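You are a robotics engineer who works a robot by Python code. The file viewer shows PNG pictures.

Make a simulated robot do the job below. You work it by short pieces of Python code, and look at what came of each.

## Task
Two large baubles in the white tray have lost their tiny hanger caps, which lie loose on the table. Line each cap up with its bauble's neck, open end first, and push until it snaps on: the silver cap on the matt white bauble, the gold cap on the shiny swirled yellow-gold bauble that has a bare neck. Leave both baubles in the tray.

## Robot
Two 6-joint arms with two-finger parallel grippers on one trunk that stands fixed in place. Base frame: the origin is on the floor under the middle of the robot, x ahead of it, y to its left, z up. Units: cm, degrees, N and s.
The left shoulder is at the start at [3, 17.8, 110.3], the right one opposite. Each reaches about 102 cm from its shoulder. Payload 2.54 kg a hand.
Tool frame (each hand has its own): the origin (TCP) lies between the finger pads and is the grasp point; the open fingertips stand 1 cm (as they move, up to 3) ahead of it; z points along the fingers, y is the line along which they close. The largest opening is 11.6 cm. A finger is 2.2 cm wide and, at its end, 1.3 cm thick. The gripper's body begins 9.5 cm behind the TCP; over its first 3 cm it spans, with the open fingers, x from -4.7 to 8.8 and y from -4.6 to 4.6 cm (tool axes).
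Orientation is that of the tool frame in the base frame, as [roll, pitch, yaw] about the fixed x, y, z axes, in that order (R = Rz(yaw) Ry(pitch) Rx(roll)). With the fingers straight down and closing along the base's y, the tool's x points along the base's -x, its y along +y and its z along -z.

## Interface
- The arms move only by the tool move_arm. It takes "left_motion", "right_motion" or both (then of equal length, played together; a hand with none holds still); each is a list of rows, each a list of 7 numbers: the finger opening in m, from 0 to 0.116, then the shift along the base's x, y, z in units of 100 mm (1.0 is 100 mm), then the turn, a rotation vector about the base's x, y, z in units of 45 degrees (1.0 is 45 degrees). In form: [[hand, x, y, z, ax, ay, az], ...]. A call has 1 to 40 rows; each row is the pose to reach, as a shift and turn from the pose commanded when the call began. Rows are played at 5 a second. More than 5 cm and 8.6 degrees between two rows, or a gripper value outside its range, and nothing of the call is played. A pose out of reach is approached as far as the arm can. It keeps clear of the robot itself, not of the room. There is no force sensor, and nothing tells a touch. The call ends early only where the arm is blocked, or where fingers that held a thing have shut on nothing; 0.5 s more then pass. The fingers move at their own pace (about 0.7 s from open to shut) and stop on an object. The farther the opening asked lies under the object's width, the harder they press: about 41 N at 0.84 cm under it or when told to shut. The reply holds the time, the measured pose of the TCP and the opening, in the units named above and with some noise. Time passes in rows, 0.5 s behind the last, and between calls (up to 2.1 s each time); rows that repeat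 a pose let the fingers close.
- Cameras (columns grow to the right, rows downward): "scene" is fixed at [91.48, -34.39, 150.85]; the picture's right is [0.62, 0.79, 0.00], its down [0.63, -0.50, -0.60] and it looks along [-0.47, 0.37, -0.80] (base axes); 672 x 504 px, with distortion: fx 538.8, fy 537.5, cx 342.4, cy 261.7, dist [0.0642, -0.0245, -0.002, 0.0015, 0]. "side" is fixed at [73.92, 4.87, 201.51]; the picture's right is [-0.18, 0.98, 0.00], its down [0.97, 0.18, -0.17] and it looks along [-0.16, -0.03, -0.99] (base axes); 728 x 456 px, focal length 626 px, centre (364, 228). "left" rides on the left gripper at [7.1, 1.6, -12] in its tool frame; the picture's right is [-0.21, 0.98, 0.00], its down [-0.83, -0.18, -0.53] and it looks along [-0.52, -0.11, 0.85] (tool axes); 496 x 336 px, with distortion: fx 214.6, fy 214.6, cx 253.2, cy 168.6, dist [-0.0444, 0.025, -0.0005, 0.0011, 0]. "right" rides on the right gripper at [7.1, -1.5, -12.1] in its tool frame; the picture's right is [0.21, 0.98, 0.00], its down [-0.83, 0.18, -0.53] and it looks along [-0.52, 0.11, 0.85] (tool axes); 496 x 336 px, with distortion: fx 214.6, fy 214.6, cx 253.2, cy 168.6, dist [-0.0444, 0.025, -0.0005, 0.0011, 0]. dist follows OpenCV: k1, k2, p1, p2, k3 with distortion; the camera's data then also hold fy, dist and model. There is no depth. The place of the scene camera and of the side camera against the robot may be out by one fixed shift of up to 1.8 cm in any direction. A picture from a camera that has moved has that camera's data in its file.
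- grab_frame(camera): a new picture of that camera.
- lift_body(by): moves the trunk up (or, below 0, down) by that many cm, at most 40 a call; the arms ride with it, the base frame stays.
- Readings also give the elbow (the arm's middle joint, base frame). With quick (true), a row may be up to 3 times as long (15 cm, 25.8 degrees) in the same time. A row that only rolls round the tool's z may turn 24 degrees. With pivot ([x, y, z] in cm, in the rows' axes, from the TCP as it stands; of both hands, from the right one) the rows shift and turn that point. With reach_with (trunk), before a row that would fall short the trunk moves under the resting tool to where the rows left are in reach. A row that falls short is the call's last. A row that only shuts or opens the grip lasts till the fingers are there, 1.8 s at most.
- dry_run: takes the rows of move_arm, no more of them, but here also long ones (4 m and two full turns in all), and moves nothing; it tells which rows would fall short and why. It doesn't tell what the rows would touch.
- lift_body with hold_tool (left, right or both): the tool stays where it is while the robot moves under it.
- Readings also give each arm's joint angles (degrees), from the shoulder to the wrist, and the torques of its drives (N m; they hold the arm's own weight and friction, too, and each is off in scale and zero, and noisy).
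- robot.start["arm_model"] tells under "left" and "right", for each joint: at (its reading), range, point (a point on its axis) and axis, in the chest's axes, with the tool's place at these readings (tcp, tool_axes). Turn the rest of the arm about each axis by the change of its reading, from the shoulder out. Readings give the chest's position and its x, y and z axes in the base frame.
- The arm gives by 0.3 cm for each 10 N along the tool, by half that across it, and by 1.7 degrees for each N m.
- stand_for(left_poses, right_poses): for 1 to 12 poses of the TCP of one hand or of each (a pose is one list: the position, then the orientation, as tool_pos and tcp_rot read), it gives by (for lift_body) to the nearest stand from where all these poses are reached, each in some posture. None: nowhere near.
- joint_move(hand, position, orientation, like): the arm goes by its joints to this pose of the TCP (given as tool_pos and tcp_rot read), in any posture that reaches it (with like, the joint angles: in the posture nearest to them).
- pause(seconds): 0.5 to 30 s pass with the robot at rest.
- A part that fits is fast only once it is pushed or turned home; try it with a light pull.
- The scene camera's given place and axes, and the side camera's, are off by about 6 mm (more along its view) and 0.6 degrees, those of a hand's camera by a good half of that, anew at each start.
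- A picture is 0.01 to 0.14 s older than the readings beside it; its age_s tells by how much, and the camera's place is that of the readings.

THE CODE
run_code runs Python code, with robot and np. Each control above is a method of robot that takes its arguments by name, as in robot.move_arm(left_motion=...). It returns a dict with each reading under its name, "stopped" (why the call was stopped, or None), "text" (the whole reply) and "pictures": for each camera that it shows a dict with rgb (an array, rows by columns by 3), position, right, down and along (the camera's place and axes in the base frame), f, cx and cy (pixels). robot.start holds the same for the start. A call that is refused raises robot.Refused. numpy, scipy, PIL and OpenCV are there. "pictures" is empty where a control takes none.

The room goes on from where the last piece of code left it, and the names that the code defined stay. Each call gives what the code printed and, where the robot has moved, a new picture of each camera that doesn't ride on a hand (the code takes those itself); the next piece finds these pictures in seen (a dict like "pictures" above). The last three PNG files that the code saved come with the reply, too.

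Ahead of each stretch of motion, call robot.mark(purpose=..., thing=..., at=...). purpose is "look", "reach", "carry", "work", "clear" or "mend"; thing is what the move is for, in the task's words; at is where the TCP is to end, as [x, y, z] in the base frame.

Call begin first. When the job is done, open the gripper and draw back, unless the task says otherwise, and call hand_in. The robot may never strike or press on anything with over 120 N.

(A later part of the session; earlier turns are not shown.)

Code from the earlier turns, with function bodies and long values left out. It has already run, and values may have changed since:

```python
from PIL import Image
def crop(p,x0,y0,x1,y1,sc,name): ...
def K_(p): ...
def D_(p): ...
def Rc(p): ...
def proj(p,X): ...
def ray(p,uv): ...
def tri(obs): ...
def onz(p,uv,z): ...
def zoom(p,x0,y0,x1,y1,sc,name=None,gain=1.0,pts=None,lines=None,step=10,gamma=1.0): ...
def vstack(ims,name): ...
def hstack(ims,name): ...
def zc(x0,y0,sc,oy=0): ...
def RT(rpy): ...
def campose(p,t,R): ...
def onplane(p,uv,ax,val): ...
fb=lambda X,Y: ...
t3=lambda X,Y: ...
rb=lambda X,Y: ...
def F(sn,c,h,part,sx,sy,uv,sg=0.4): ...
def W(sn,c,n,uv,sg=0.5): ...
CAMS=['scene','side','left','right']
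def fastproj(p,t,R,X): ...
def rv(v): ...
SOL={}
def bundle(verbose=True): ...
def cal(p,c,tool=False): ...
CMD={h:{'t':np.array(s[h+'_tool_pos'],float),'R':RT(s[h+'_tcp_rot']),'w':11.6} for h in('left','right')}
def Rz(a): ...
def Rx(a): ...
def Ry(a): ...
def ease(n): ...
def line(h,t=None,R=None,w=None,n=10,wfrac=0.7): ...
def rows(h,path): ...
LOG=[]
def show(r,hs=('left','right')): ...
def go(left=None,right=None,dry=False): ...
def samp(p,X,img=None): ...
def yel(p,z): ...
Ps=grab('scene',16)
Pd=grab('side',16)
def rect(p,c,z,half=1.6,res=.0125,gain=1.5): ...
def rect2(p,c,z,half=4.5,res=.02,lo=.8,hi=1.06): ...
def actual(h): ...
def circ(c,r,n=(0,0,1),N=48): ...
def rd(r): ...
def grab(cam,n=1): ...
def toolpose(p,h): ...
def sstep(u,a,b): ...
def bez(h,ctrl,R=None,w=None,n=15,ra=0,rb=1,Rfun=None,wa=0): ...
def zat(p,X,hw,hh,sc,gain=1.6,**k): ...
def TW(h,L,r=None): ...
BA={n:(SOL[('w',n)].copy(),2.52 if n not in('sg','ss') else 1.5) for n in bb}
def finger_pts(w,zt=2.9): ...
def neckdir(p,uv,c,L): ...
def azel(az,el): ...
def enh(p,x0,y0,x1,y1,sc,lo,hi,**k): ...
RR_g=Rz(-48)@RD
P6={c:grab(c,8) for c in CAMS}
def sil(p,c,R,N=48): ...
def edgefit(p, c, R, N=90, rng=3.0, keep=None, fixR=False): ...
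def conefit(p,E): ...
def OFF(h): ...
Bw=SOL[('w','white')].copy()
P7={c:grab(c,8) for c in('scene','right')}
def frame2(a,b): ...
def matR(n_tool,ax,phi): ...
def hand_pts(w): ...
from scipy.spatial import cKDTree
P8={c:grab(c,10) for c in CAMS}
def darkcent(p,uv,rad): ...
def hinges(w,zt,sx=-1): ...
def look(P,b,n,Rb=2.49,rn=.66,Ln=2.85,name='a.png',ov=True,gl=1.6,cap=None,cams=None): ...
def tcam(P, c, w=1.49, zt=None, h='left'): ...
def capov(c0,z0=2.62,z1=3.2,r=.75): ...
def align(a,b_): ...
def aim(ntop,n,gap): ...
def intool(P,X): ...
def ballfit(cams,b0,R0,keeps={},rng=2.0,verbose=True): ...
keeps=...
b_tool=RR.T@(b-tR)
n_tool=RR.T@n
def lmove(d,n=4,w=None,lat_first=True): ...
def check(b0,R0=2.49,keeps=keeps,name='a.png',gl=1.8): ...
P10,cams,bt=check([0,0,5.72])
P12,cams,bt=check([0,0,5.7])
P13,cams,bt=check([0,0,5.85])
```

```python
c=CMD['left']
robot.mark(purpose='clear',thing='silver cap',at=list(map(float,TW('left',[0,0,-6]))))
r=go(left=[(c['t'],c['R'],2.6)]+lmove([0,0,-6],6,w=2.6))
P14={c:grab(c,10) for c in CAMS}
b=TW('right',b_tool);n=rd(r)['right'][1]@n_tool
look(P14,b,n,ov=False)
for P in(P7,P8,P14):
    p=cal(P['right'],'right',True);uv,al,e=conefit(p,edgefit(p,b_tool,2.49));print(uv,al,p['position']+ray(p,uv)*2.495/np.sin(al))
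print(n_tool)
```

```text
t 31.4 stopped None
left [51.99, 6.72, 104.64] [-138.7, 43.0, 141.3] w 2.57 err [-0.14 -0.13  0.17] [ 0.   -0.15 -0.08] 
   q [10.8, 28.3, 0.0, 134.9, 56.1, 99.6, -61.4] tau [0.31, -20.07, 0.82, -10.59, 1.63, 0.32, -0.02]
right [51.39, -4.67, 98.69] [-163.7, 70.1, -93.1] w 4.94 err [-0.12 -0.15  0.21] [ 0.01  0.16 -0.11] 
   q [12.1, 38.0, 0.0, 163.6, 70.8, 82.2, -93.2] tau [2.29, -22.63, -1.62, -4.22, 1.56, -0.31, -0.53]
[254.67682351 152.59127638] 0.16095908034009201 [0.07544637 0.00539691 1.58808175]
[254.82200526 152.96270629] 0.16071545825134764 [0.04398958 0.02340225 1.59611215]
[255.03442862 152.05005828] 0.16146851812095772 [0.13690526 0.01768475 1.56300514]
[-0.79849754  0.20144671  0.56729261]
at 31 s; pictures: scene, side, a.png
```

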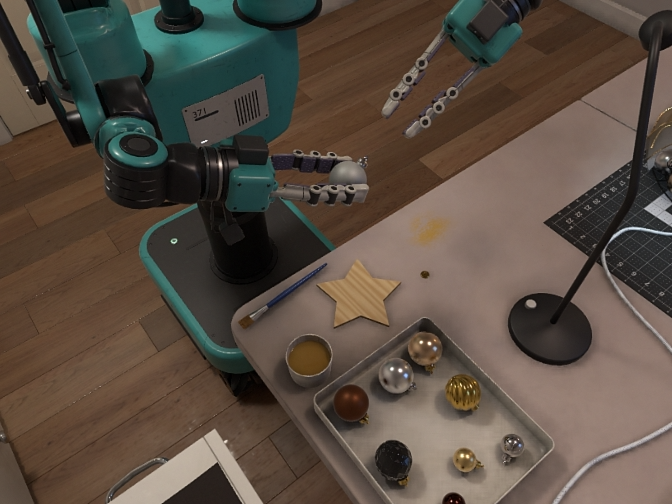

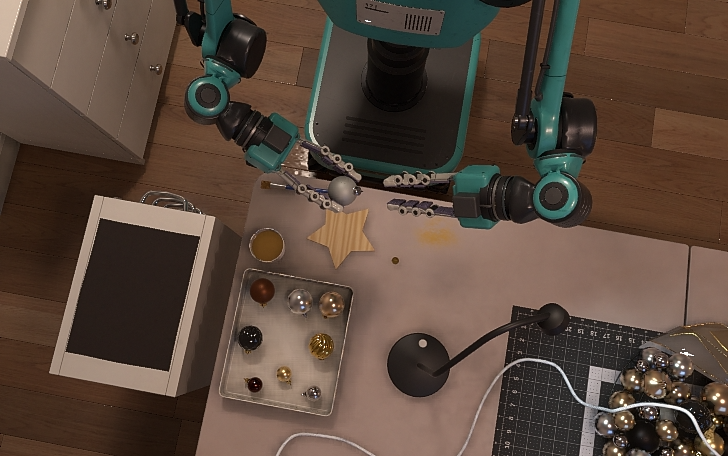

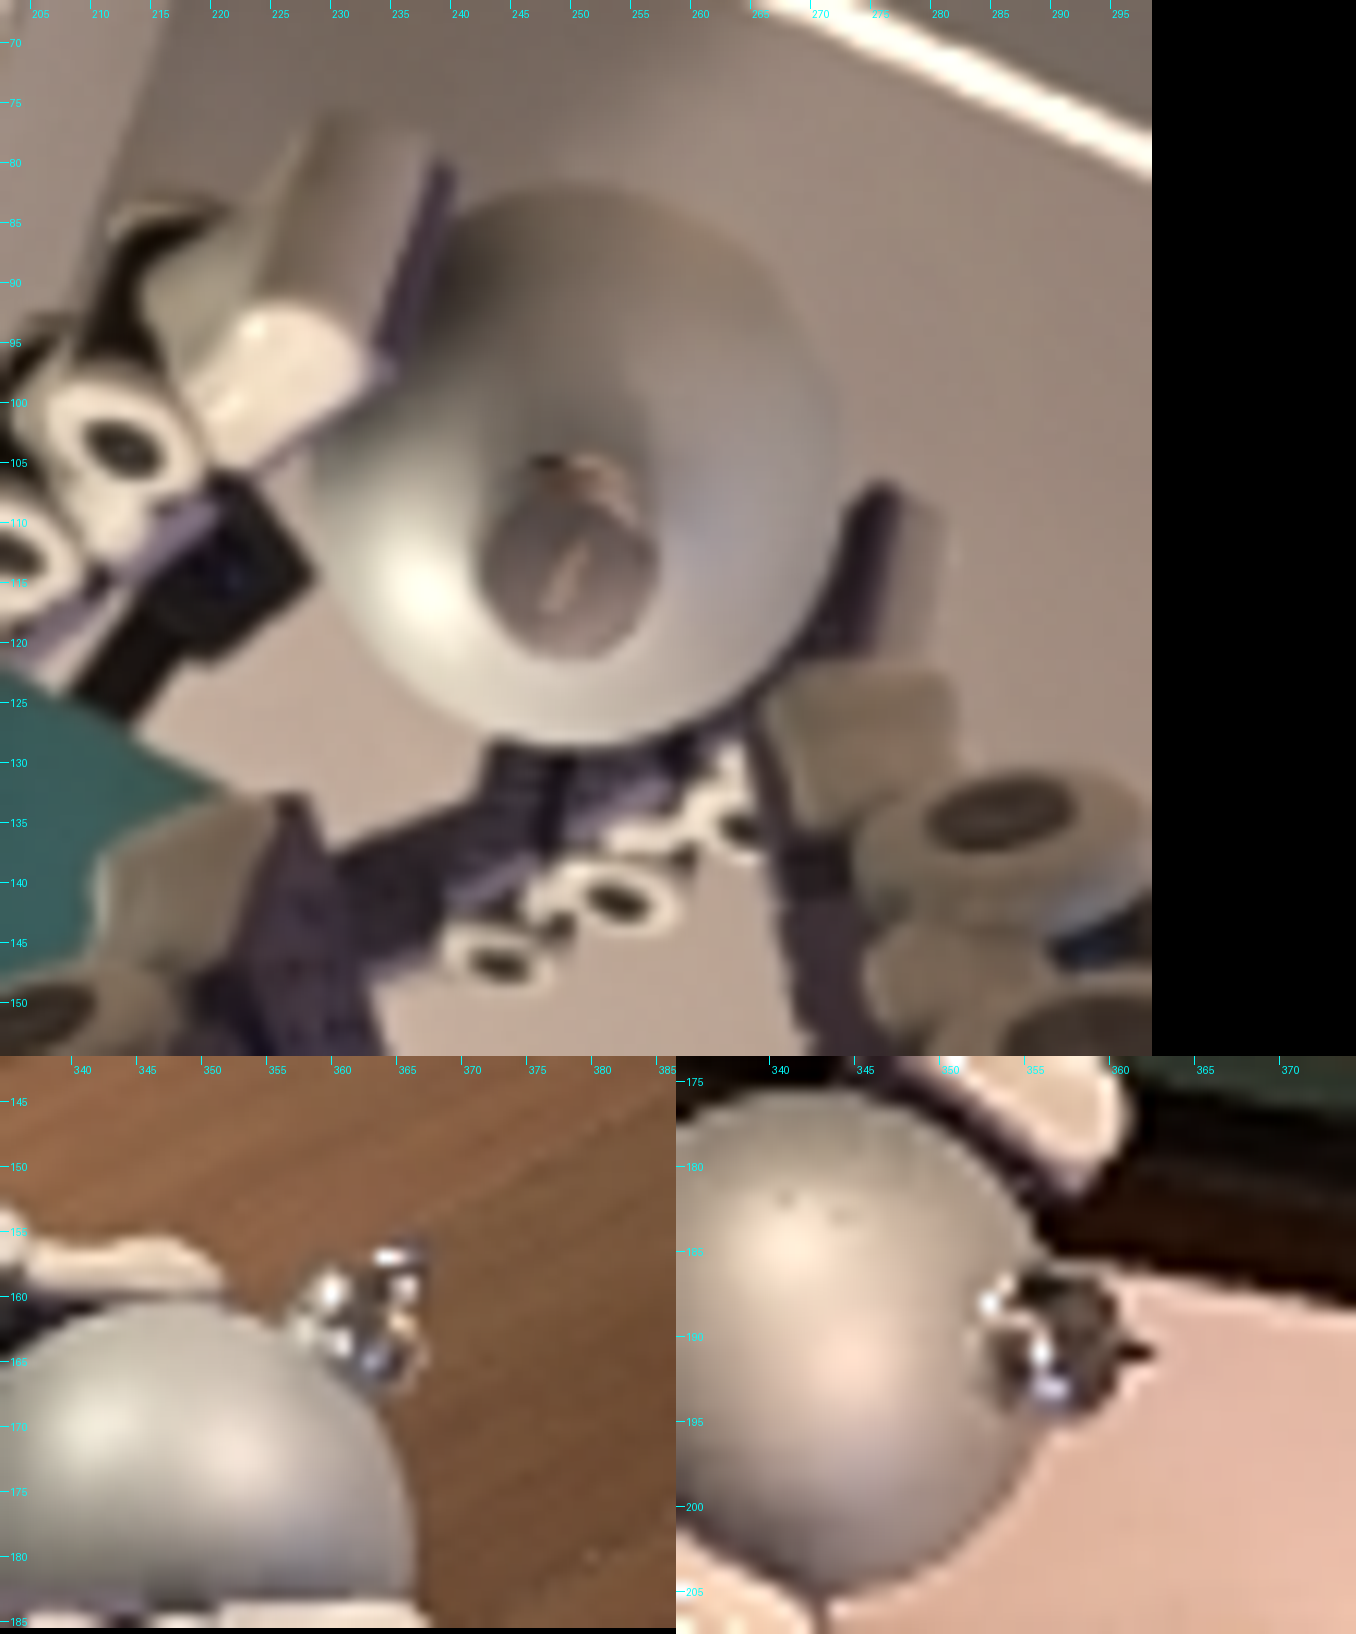

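```python
RR_p=RR_g@Ry(-3);print('neck at place',RR_p@n_tool)
bt_now=np.array([0.11,-0.03,1.69])
tp=Bw-RR_p@bt_now-np.array([-0.05,0.03,0.14])+[0,0,-0.02]
c=CMD['right']
pth=bez('right',[c['t']+[6,-12,0],tp+[0,0,20],tp],RR_p,n=28,rb=.8)
Lp=cKDTree(TW('left',hand_pts(2.6)))
print(min(Lp.query(t+hand_pts(5)@R.T)[0].min() for t,R,w in pth),min(np.linalg.norm(t+hand_pts(6)@R.T-c_,axis=1).min()-r_ for n_,(c_,r_) in BA.items() if n_!='white' for t,R,w in pth))
d=go(right=pth,dry=True)
assert 'every row' in d['text']
robot.mark(purpose='carry',thing='matt white bauble',at=list(map(float,tp)))
r=go(right=pth)
P15={c:grab(c,6) for c in('scene','right')}
pc=cal(P15['scene'],'scene')
zat(pc,Bw,60,50,9,pts=proj(pc,sil(pc,Bw,2.49,24))).save('b.png')
```

```text
neck at place [ 0.70313734 -0.47985575 -0.52472502]
right max step 2.1 7.46
6.966347667433068 1.1832500361484377
every row is in reach
t 37.5 stopped None
left [51.99, 6.75, 104.65] [-138.7, 43.1, 141.3] w 2.57 err [-0.14 -0.1   0.18] [-0.06 -0.23 -0.08] 
   q [10.9, 28.2, 0.0, 134.9, 56.1, 99.6, -61.4] tau [-0.18, -20.43, 0.74, -10.43, 1.63, 0.2, -0.02]
right [77.47, -10.53, 78.52] [179.9, 3.3, 132.0] w 4.94 err [-0.04 -0.19  0.26] [-0.16 -0.27  0.01] 
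   q [-6.5, 77.3, 0.0, 116.8, -2.6, 87.8, 54.6] tau [2.5, -37.62, -1.52, -8.03, 0.28, -0.45, -0.52]
at 38 s; pictures: scene, side, b.png
```

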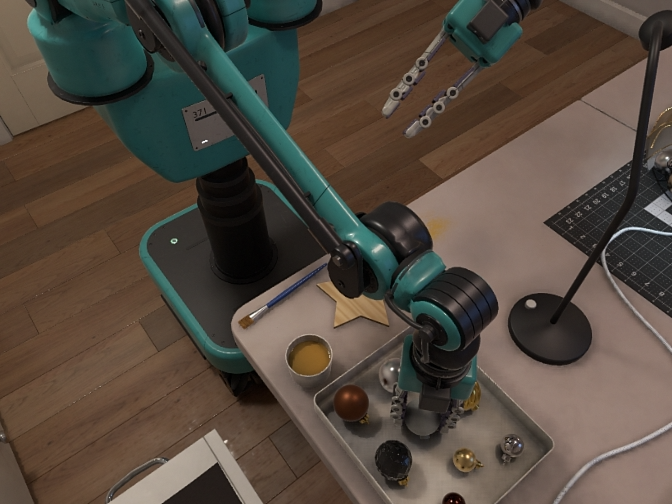

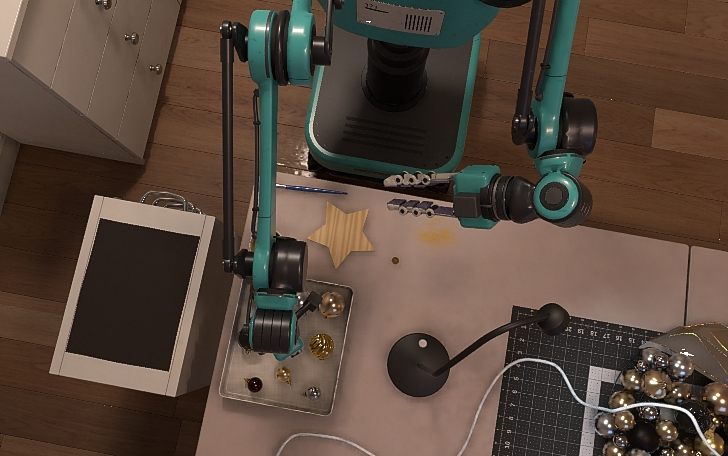

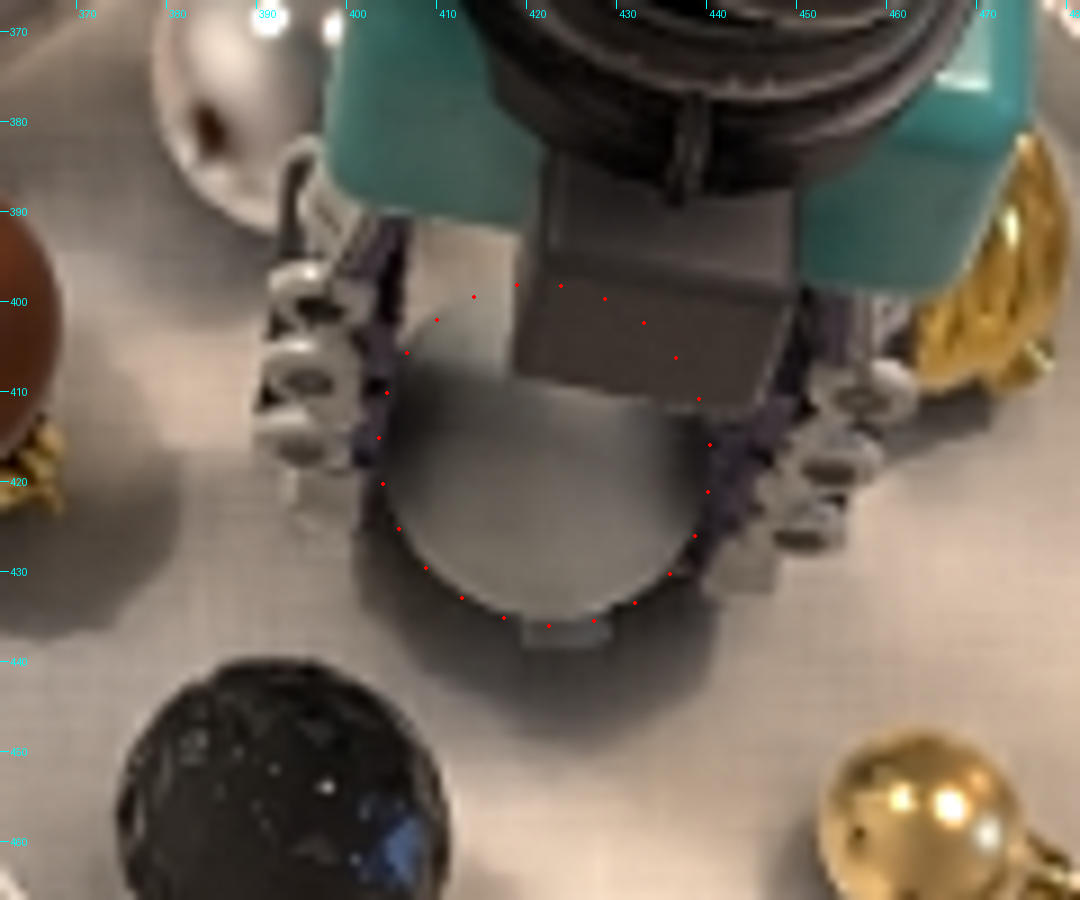

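```python
P15={c:grab(c,10) for c in CAMS}
ims=[]
for c in('scene','side'):
    a=P15[c]['rgbf'];b_=P14[c]['rgbf'];g=np.median(a/(b_+1e-3));dd=np.abs(a-g*b_).max(2);ims.append(Image.fromarray(np.clip(dd*5,0,255).astype(np.uint8)).convert('RGB').resize((a.shape[1]*3//2,a.shape[0]*3//2)))
vstack(ims,'a.png')
a=enh(P15['scene'],400,420,450,460,14,20,110,step=5);b_=enh(P7['scene'],400,420,450,460,14,20,110,step=5);hstack([a,b_],'b.png')
vstack([zoom(P15['right'],0,0,496,336,2,None,1.4,step=20),zoom(P15['left'],0,0,496,336,2,None,1.4,step=20)],'c.png')
```

```text
at 38 s; pictures: a.png, b.png, c.png
```

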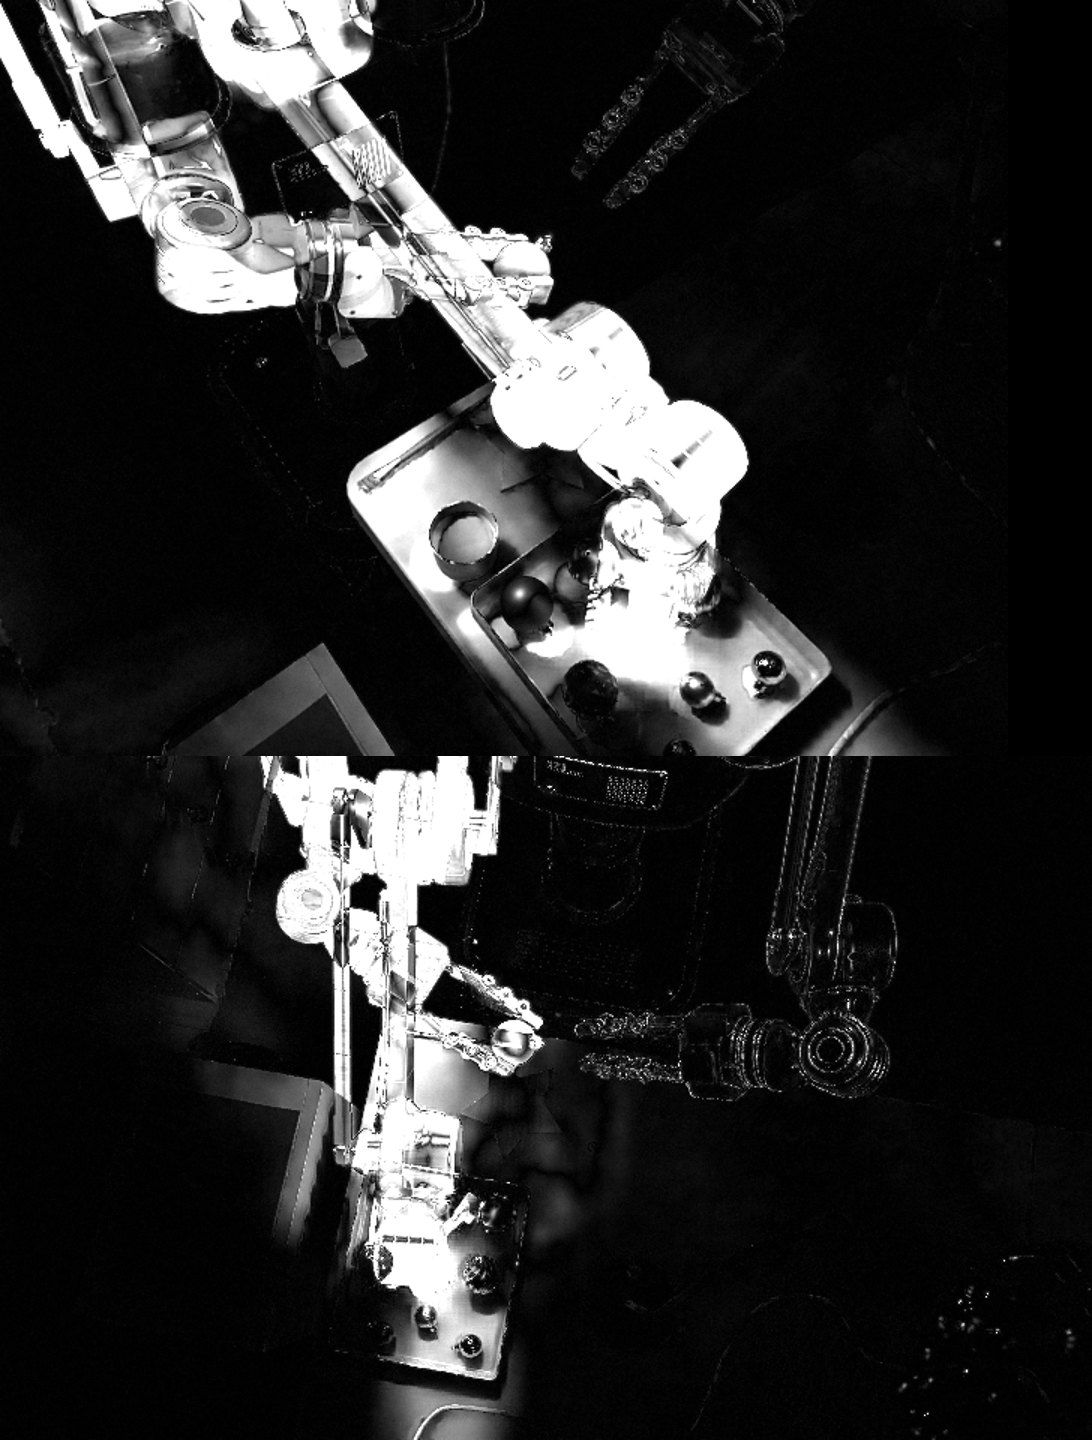

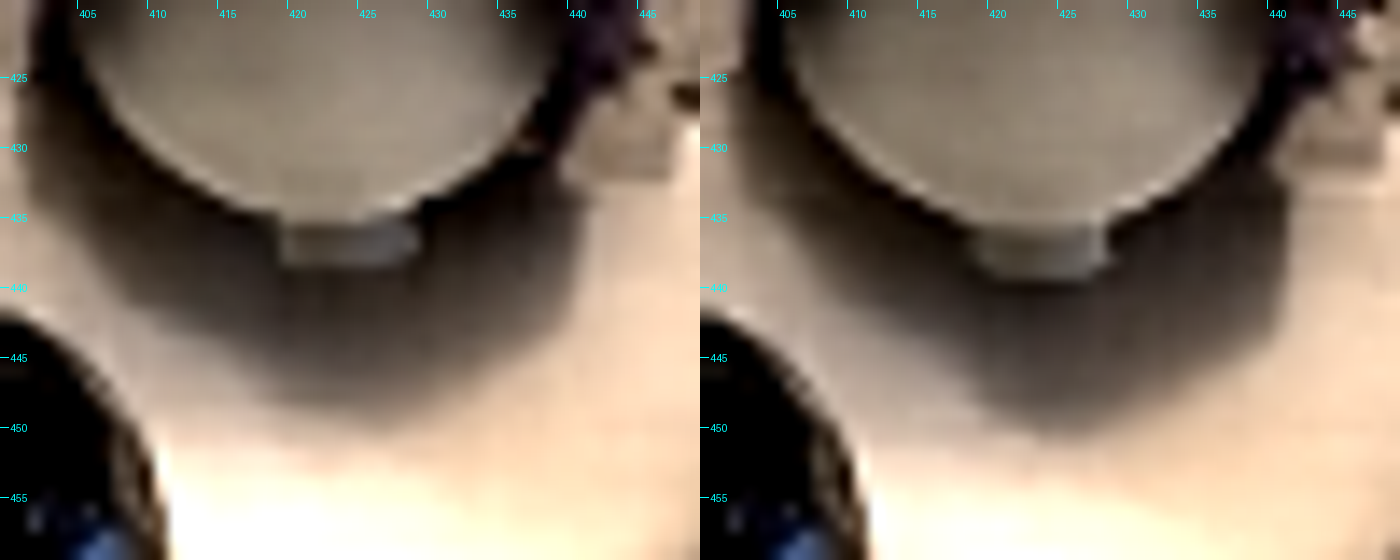

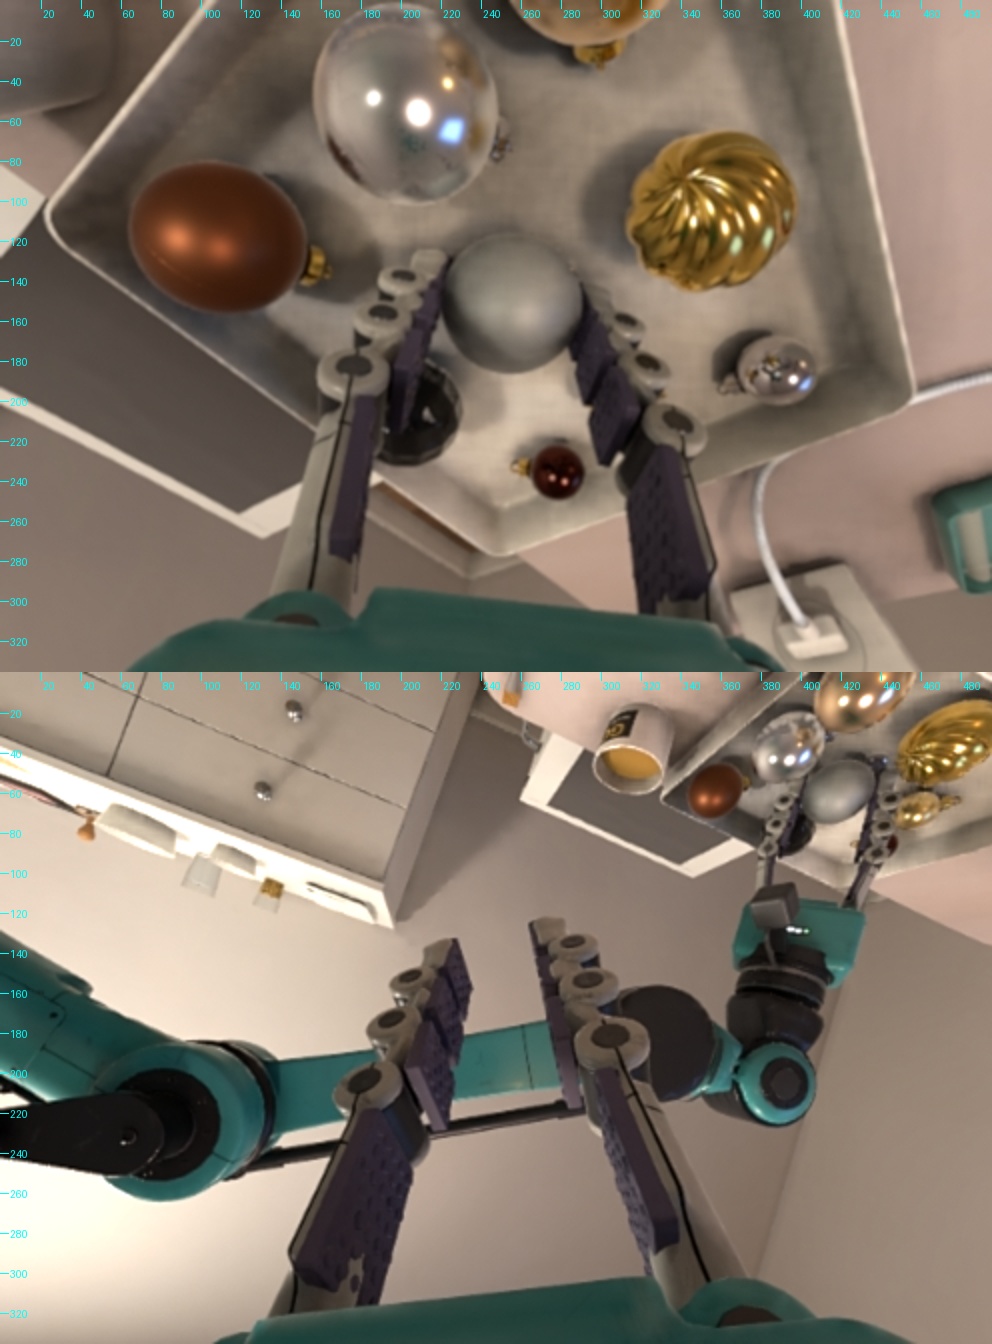

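```python
a=zoom(P15['left'],380,15,480,85,10,None,1.8,step=5);b_=zoom(P14['left'],380,15,480,85,10,None,1.8,step=5);vstack([a,b_],'a.png')
a=zoom(P15['right'],235,105,335,175,10,None,2,step=5);b_=zoom(P7['right'],235,105,335,175,10,None,2,step=5);vstack([a,b_],'b.png')
a=zoom(P15['side'],215,170,455,425,5,'c.png',1.6)
```

```text
at 38 s; pictures: a.png, b.png, c.png
```

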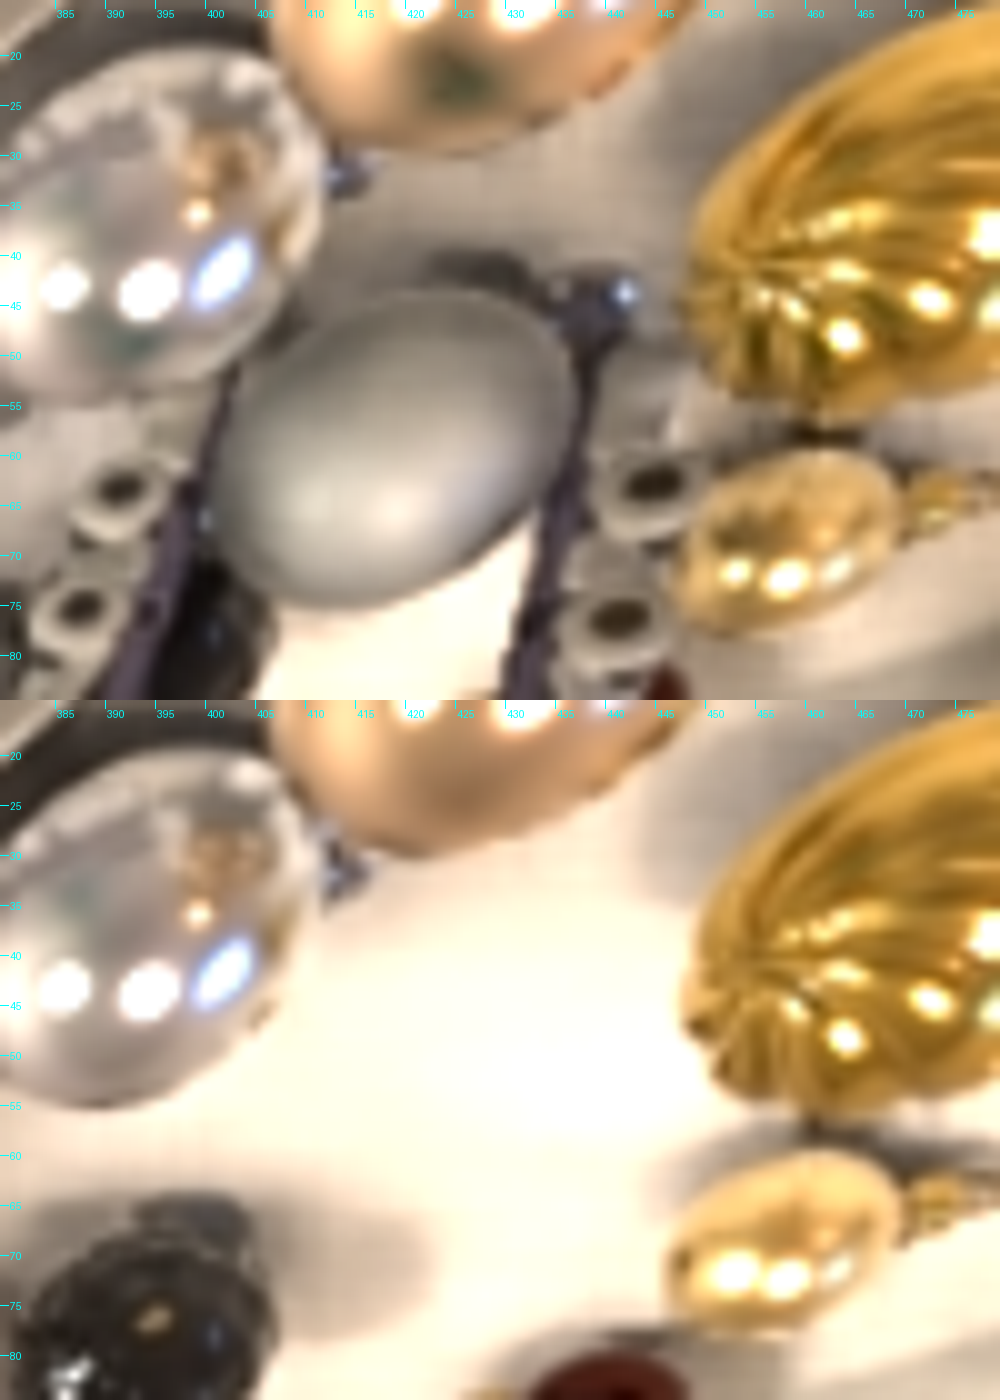

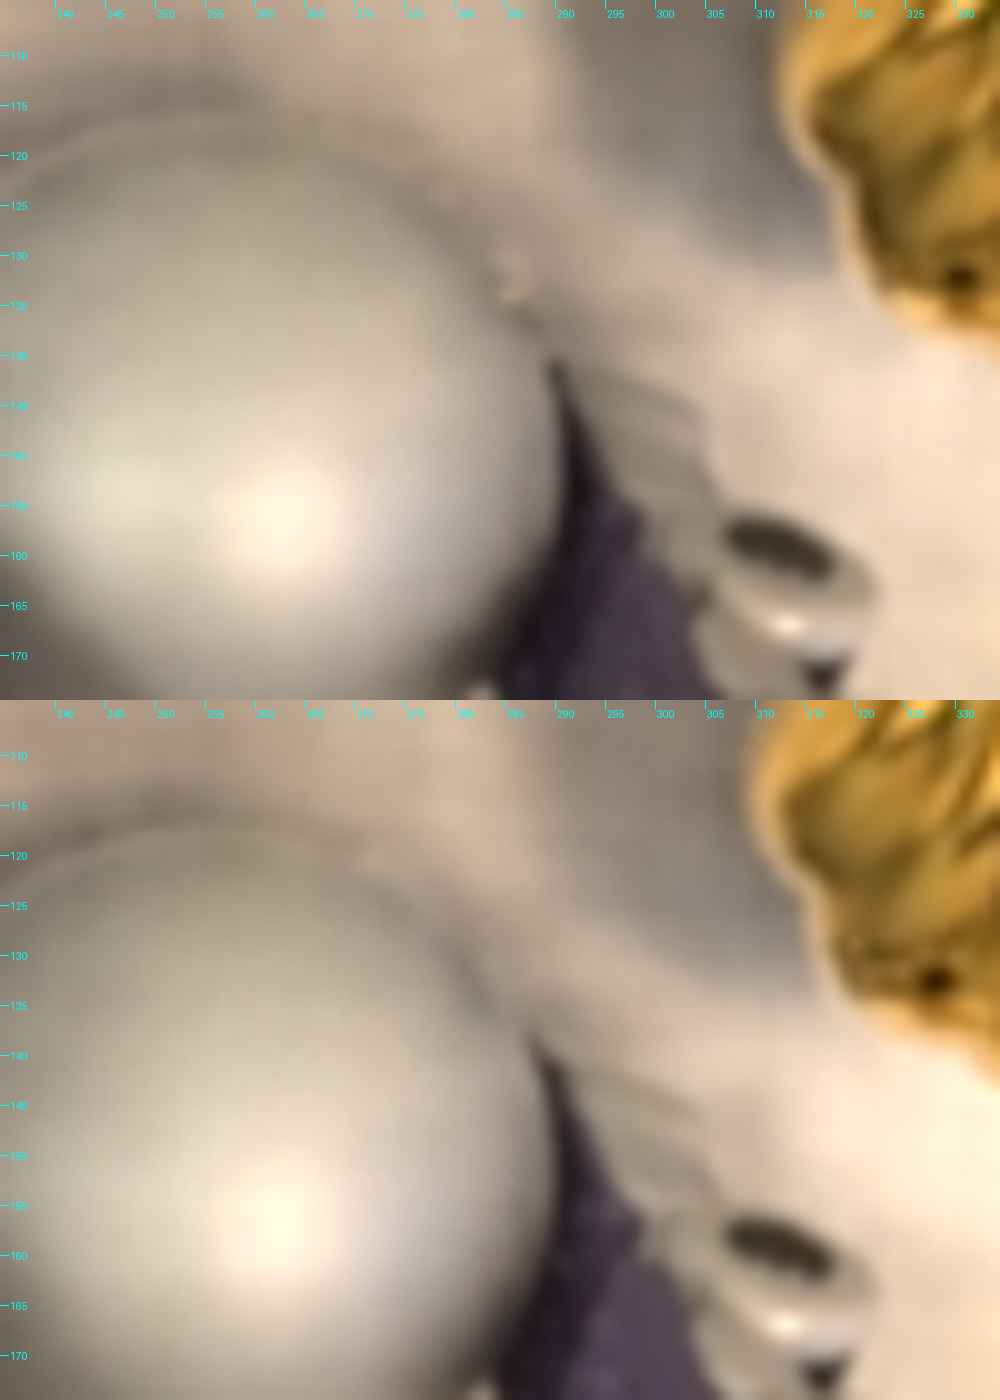

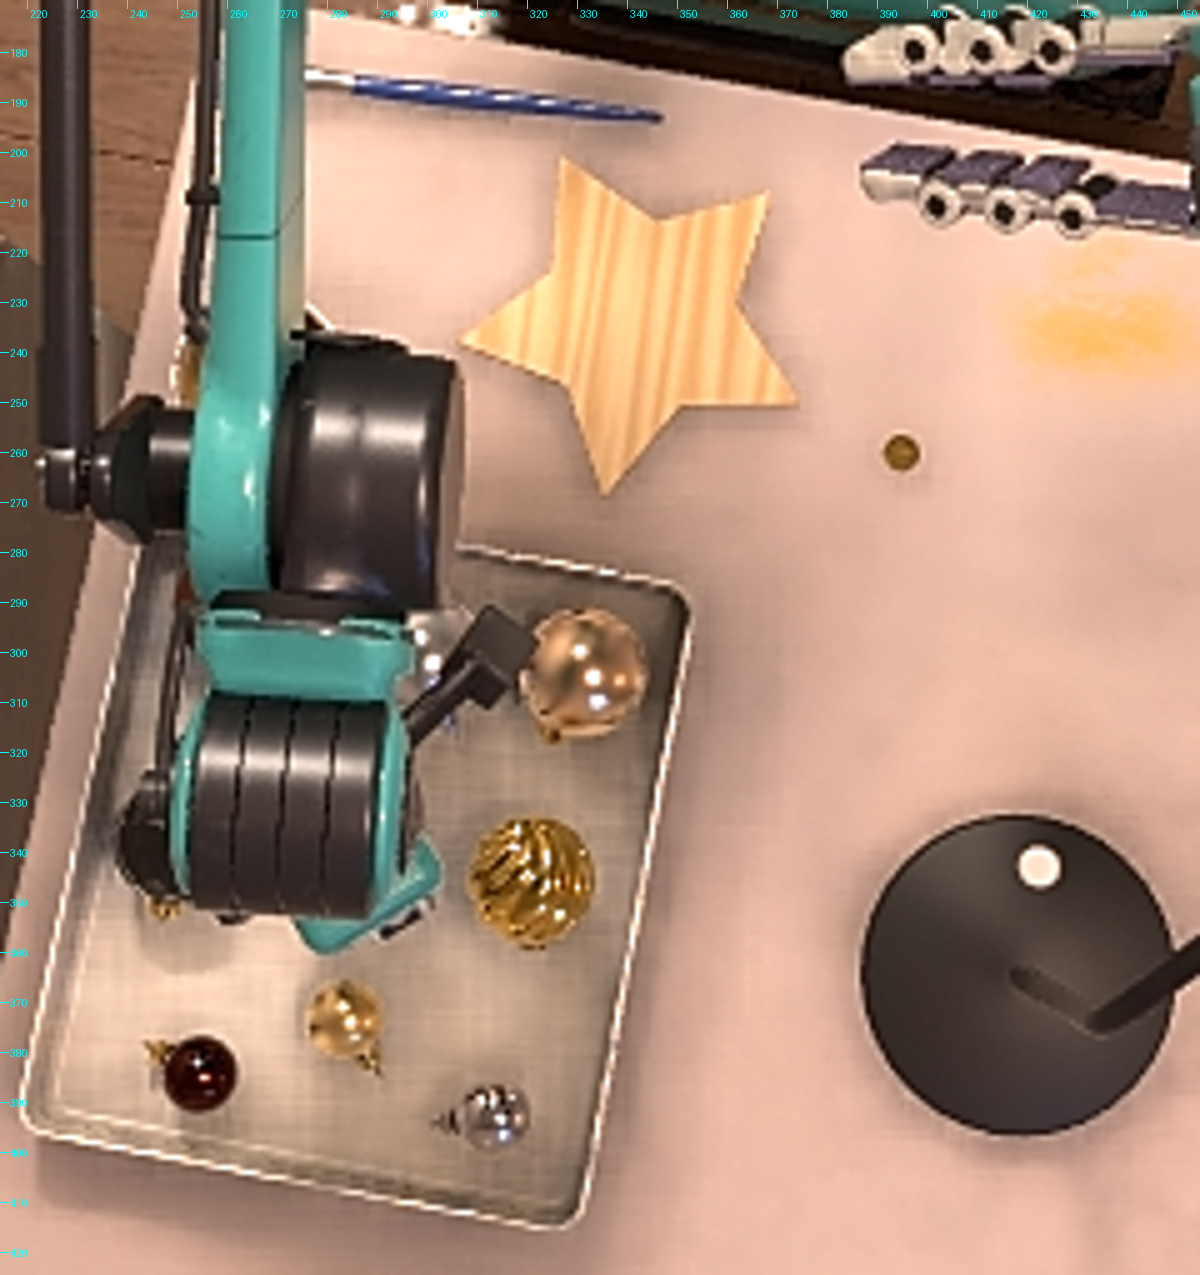

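```python
print('cap at',onz(cal(P15['left'],'left'),np.array([438.5,44.5]),74.6),onz(cal(P15['right'],'right'),np.array([285.5,134]),74.6),onz(cal(P15['scene'],'scene'),np.array([436.7,429.7]),74.6))
Bb=SOL[('w','brown')]
vs=[cal(P6['right'],'right'),cal(P7['right'],'right'),cal(P15['right'],'right'),cal(Ps,'scene'),cal(Pd,'side'),cal(P14['left'],'left')]
def capmodel(c,n,top=3.17):
    return np.concatenate([circ(c+n*top,.72,n,17),circ(c+n*(top-.57),.75,n,17),[c+n*(top+.65)]])
nb=azel(5,-33)
ims=[zat(p,Bb+3.1*nb,16,16,15,2,step=5) for p in vs]
vstack([hstack(ims[:3],None),hstack(ims[3:],None)],'a.png')
ims=[]
for P in(P10,P12,P13,P14):
    t,R=P['right']['rd']['right'];ims.append(zoom(P['scene'],348,150,376,178,14,None,1.7,step=5))
ims2=[zoom(P['side'],343,177,371,205,14,None,1.5,step=5) for P in(P10,P12,P13,P14)]
vstack([hstack(ims,None),hstack(ims2,None)],'b.png')
```

```text
cap at [78.49811057 -8.41914967 74.6       ] [78.62868575 -8.32750056 74.6       ] [79.58363003 -9.21846717 74.6       ]
at 38 s; pictures: a.png, b.png
```

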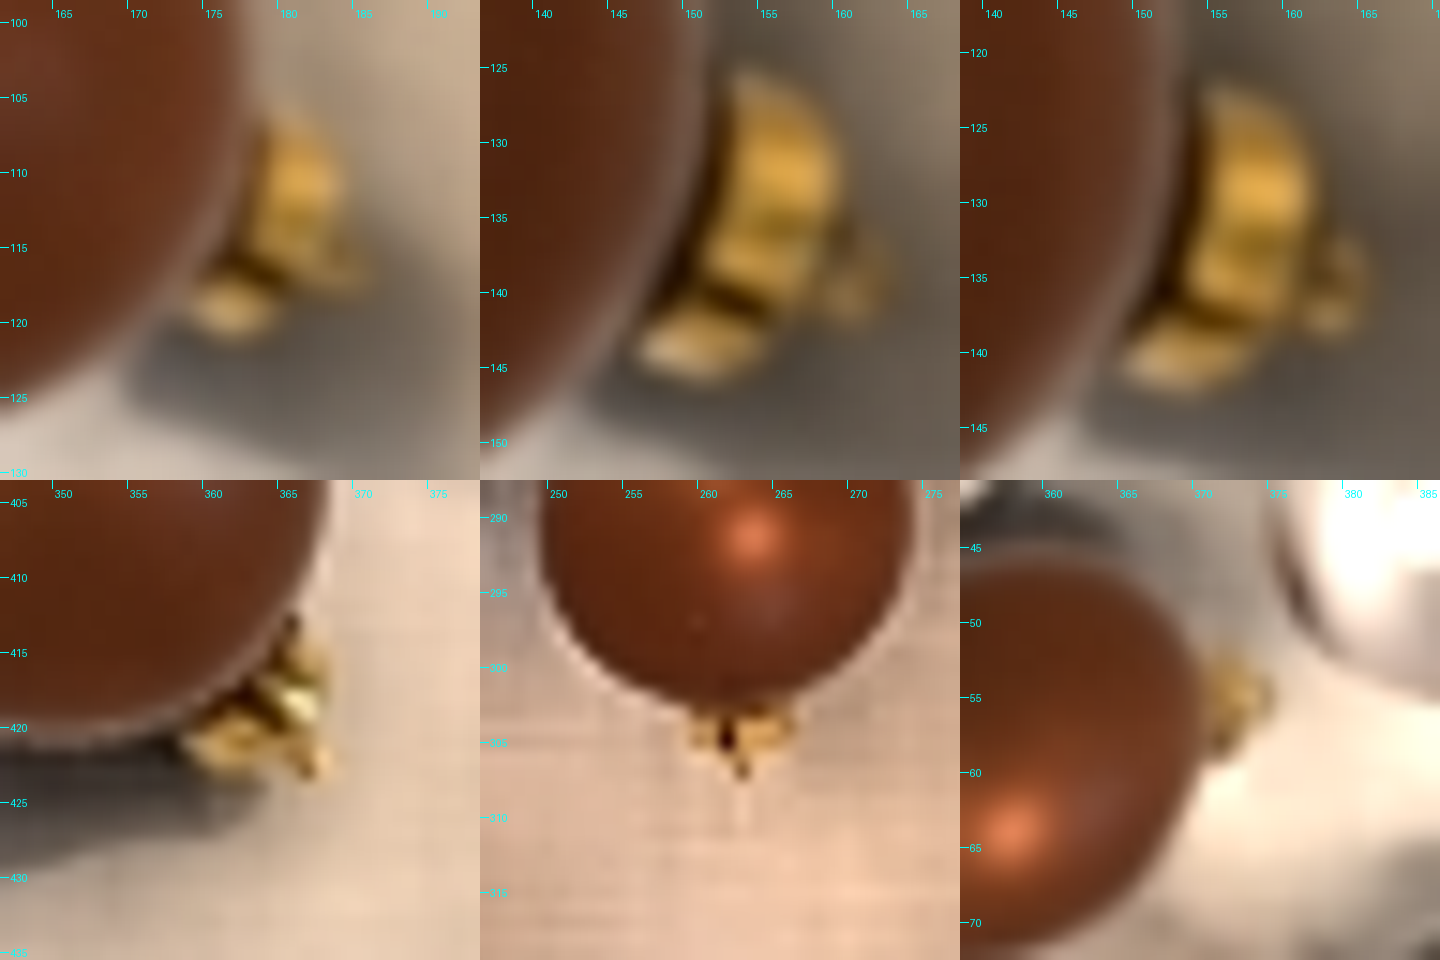

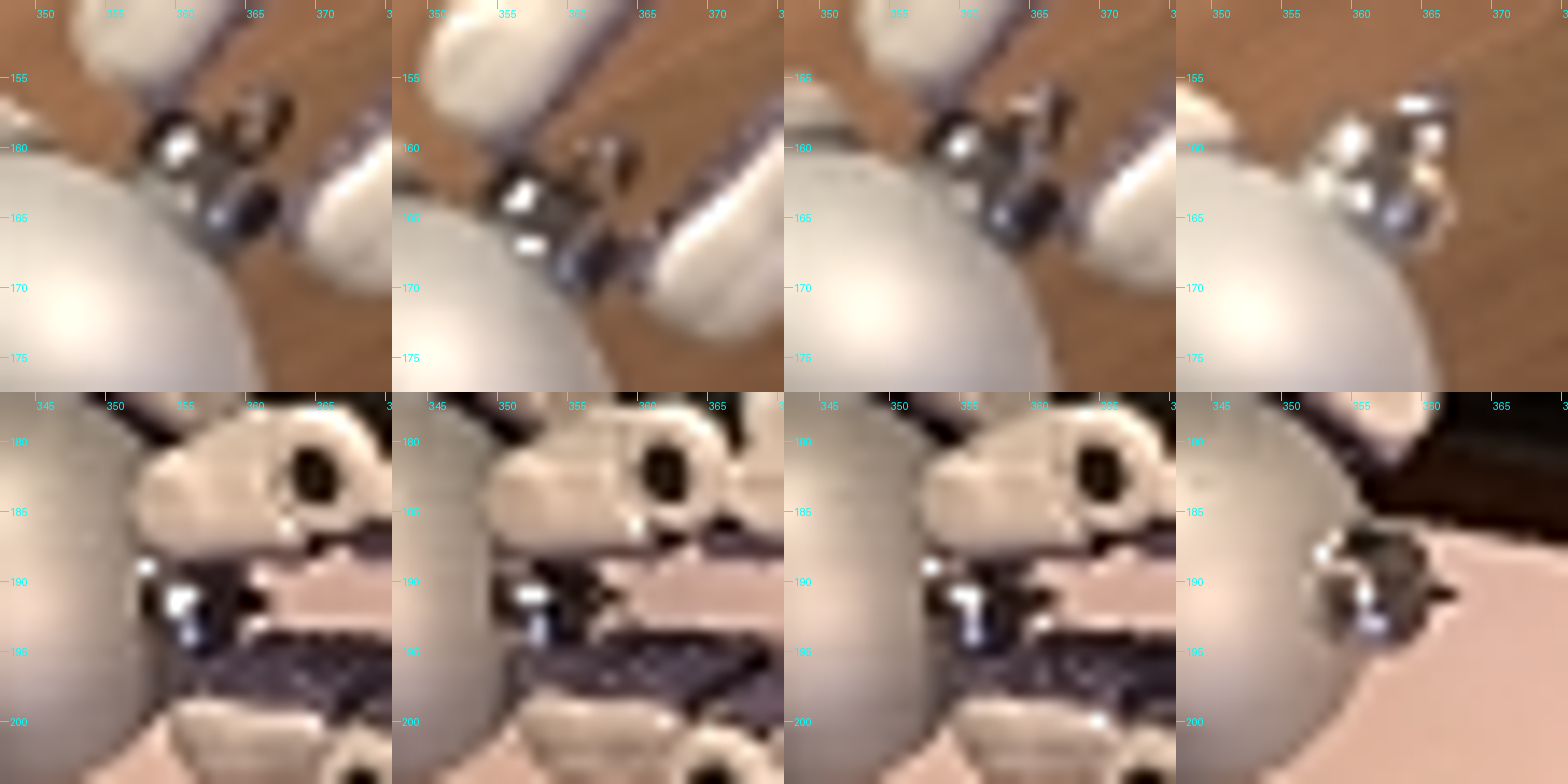

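```python
X,e=tri([(vs[3],np.array([367.6,423.6])),(vs[4],np.array([263.2,307.4])),(vs[1],np.array([163,140])),(vs[2],np.array([165,136.6]))]);print(X,e,np.linalg.norm(X-Bb),(X-Bb)/np.linalg.norm(X-Bb))
cb=ballfit({'a':vs[0],'b':vs[1],'c':vs[2],'d':vs[3],'e':vs[4]},Bb,2.45);nb=(X-cb)/np.linalg.norm(X-cb);print(np.linalg.norm(X-cb))
cm={c:cal(P14[c],c) for c in('scene','side','left')}
k2_=dict(keeps);k2_['left']=lambda q:(q[0]>241 and q[1]<122) or (q[0]<243 and q[1]>106) or(243<q[0]<256)
cw=ballfit(cm,P14['right']['rd']['right'][0]+P14['right']['rd']['right'][1]@b_tool,2.49,k2_)
X,e=tri([(cm['scene'],np.array([367,156.3])),(cm['side'],np.array([362.7,191.1])),(cm['left'],np.array([249.2,116]))]);print(X,e,np.linalg.norm(X-cw));nw=(X-cw)/np.linalg.norm(X-cw);print(nw,P14['right']['rd']['right'][1].T@nw)
nn=rd(LOG[-1])['right'][1]@P14['right']['rd']['right'][1].T@nw;print('now',nn)
ims=[zat(p,cb+3.1*nb,16,16,15,2,step=5,pts=proj(p,capmodel(cb,nb,3.12))) for p in (vs[1],vs[3],vs[4])]
ims2=[zat(p,cw+3.1*nw,16,16,15,1.6,step=5,pts=proj(p,capmodel(cw,nw))) for p in (cm['left'],cm['scene'],cm['side'])]
vstack([hstack(ims,None),hstack(ims2,None)],'a.png')
for r_ in LOG[6:]: print(r_['clock'],r_['left_joint torques'],r_['right_joint torques'],r_['chest position'],r_['right_width'])
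print(LOG[-1]['text'])
```

```text
[ 73.0899436  -16.2695854   74.83230498] [array([ 0.2, -0.3]), array([-0.4,  0. ]), array([0.1, 0.2]), array([ 0.2, -0.7])] 3.8243645677235336 [ 0.84992632  0.13932678 -0.50814692]
ball [ 69.906 -16.758  76.927   2.425] {'a': 117, 'b': 115, 'c': 111, 'd': 117, 'e': 120} 0.28
3.8425902356936765
ball [51.868 -3.351 97.963  2.493] {'scene': 41, 'side': 83, 'left': 87} 0.13
[ 51.76810845   0.09067251 100.05346885] [array([0.3, 0.1]), array([-0.1, -0.4]), array([0.3, 0. ])] 4.027950762559028
[-0.02473537  0.85438825  0.51904612] [-0.77798832  0.24326395  0.57927266]
now [ 0.72353995 -0.43850985 -0.53310323]
16.9 [-0.02, -20.99, 0.68, -9.59, 1.64, 0.23, 0.0] [2.45, -39.78, -1.82, -8.55, 0.23, -0.11, -0.48] [0.44, 0.07, 110.23] 4.94
22.7 [0.14, -21.01, 0.81, -9.35, 1.68, 0.23, -0.03] [2.23, -23.17, -1.75, -4.16, 1.6, -0.22, -0.57] [0.39, 0.04, 110.22] 4.94
24.6 [-0.58, -21.23, 0.68, -10.13, 1.55, 0.07, -0.09] [2.47, -21.94, -1.51, -4.03, 1.57, -0.29, -0.51] [0.39, 0.02, 110.22] 4.94
26.0 [-2.06, -20.78, 0.73, -9.01, 1.69, 0.21, 0.03] [1.53, -22.94, -1.8, -4.2, 2.05, -0.02, -0.55] [0.39, 0.01, 110.22] 4.94
27.1 [-4.0, -20.0, 0.75, -7.46, 1.38, 0.5, 0.0] [-0.18, -23.48, -1.73, -4.51, 3.09, -0.04, -0.41] [0.38, 0.01, 110.22] 4.94
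28.0 [-6.04, -20.13, 0.66, -7.83, 1.54, 0.02, 0.03] [-2.17, -25.73, -1.78, -3.88, 3.67, 1.12, -0.49] [0.39, 0.01, 110.22] 4.94
29.3 [2.11, -21.02, 0.5, -11.01, 2.05, -0.33, -0.07] [3.1, -21.57, -1.66, -3.59, 0.79, 0.17, -0.61] [0.39, 0.02, 110.22] 4.94
31.4 [0.31, -20.07, 0.82, -10.59, 1.63, 0.32, -0.02] [2.29, -22.63, -1.62, -4.22, 1.56, -0.31, -0.53] [0.38, 0.03, 110.22] 4.94
37.5 [-0.18, -20.43, 0.74, -10.43, 1.63, 0.2, -0.02] [2.5, -37.62, -1.52, -8.03, 0.28, -0.45, -0.52] [0.43, 0.07, 110.22] 4.94
clock: 37.5
left_tool_pos: [51.99, 6.75, 104.65]
left_tcp_rot: [-138.7, 43.1, 141.3]
left_width: 2.57
left_joint angles: [10.9, 28.2, 0.0, 134.9, 56.1, 99.6, -61.4]
left_joint torques: [-0.18, -20.43, 0.74, -10.43, 1.63, 0.2, -0.02]
left_elbow: [19.19, 21.21, 141.29]
right_tool_pos: [77.47, -10.53, 78.52]
right_tcp_rot: [179.9, 3.3, 132.0]
right_width: 4.94
right_joint angles: [-6.5, 77.3, 0.0, 116.8, -2.6, 87.8, 54.6]
right_joint torques: [2.5, -37.62, -1.52, -8.03, 0.28, -0.45, -0.52]
right_elbow: [37.27, -13.94, 117.88]
right joints allow a turn about the tool's z of: [110.0, -220.0]
trunk travel left (down, up): [-15.1, 38.9]
chest position: [0.43, 0.07, 110.22]
chest axes: [[1.0, 0.0, -0.0034], [0.0, 1.0, -0.0004], [0.0034, 0.0004, 1.0]]
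at 38 s; pictures: a.png
```

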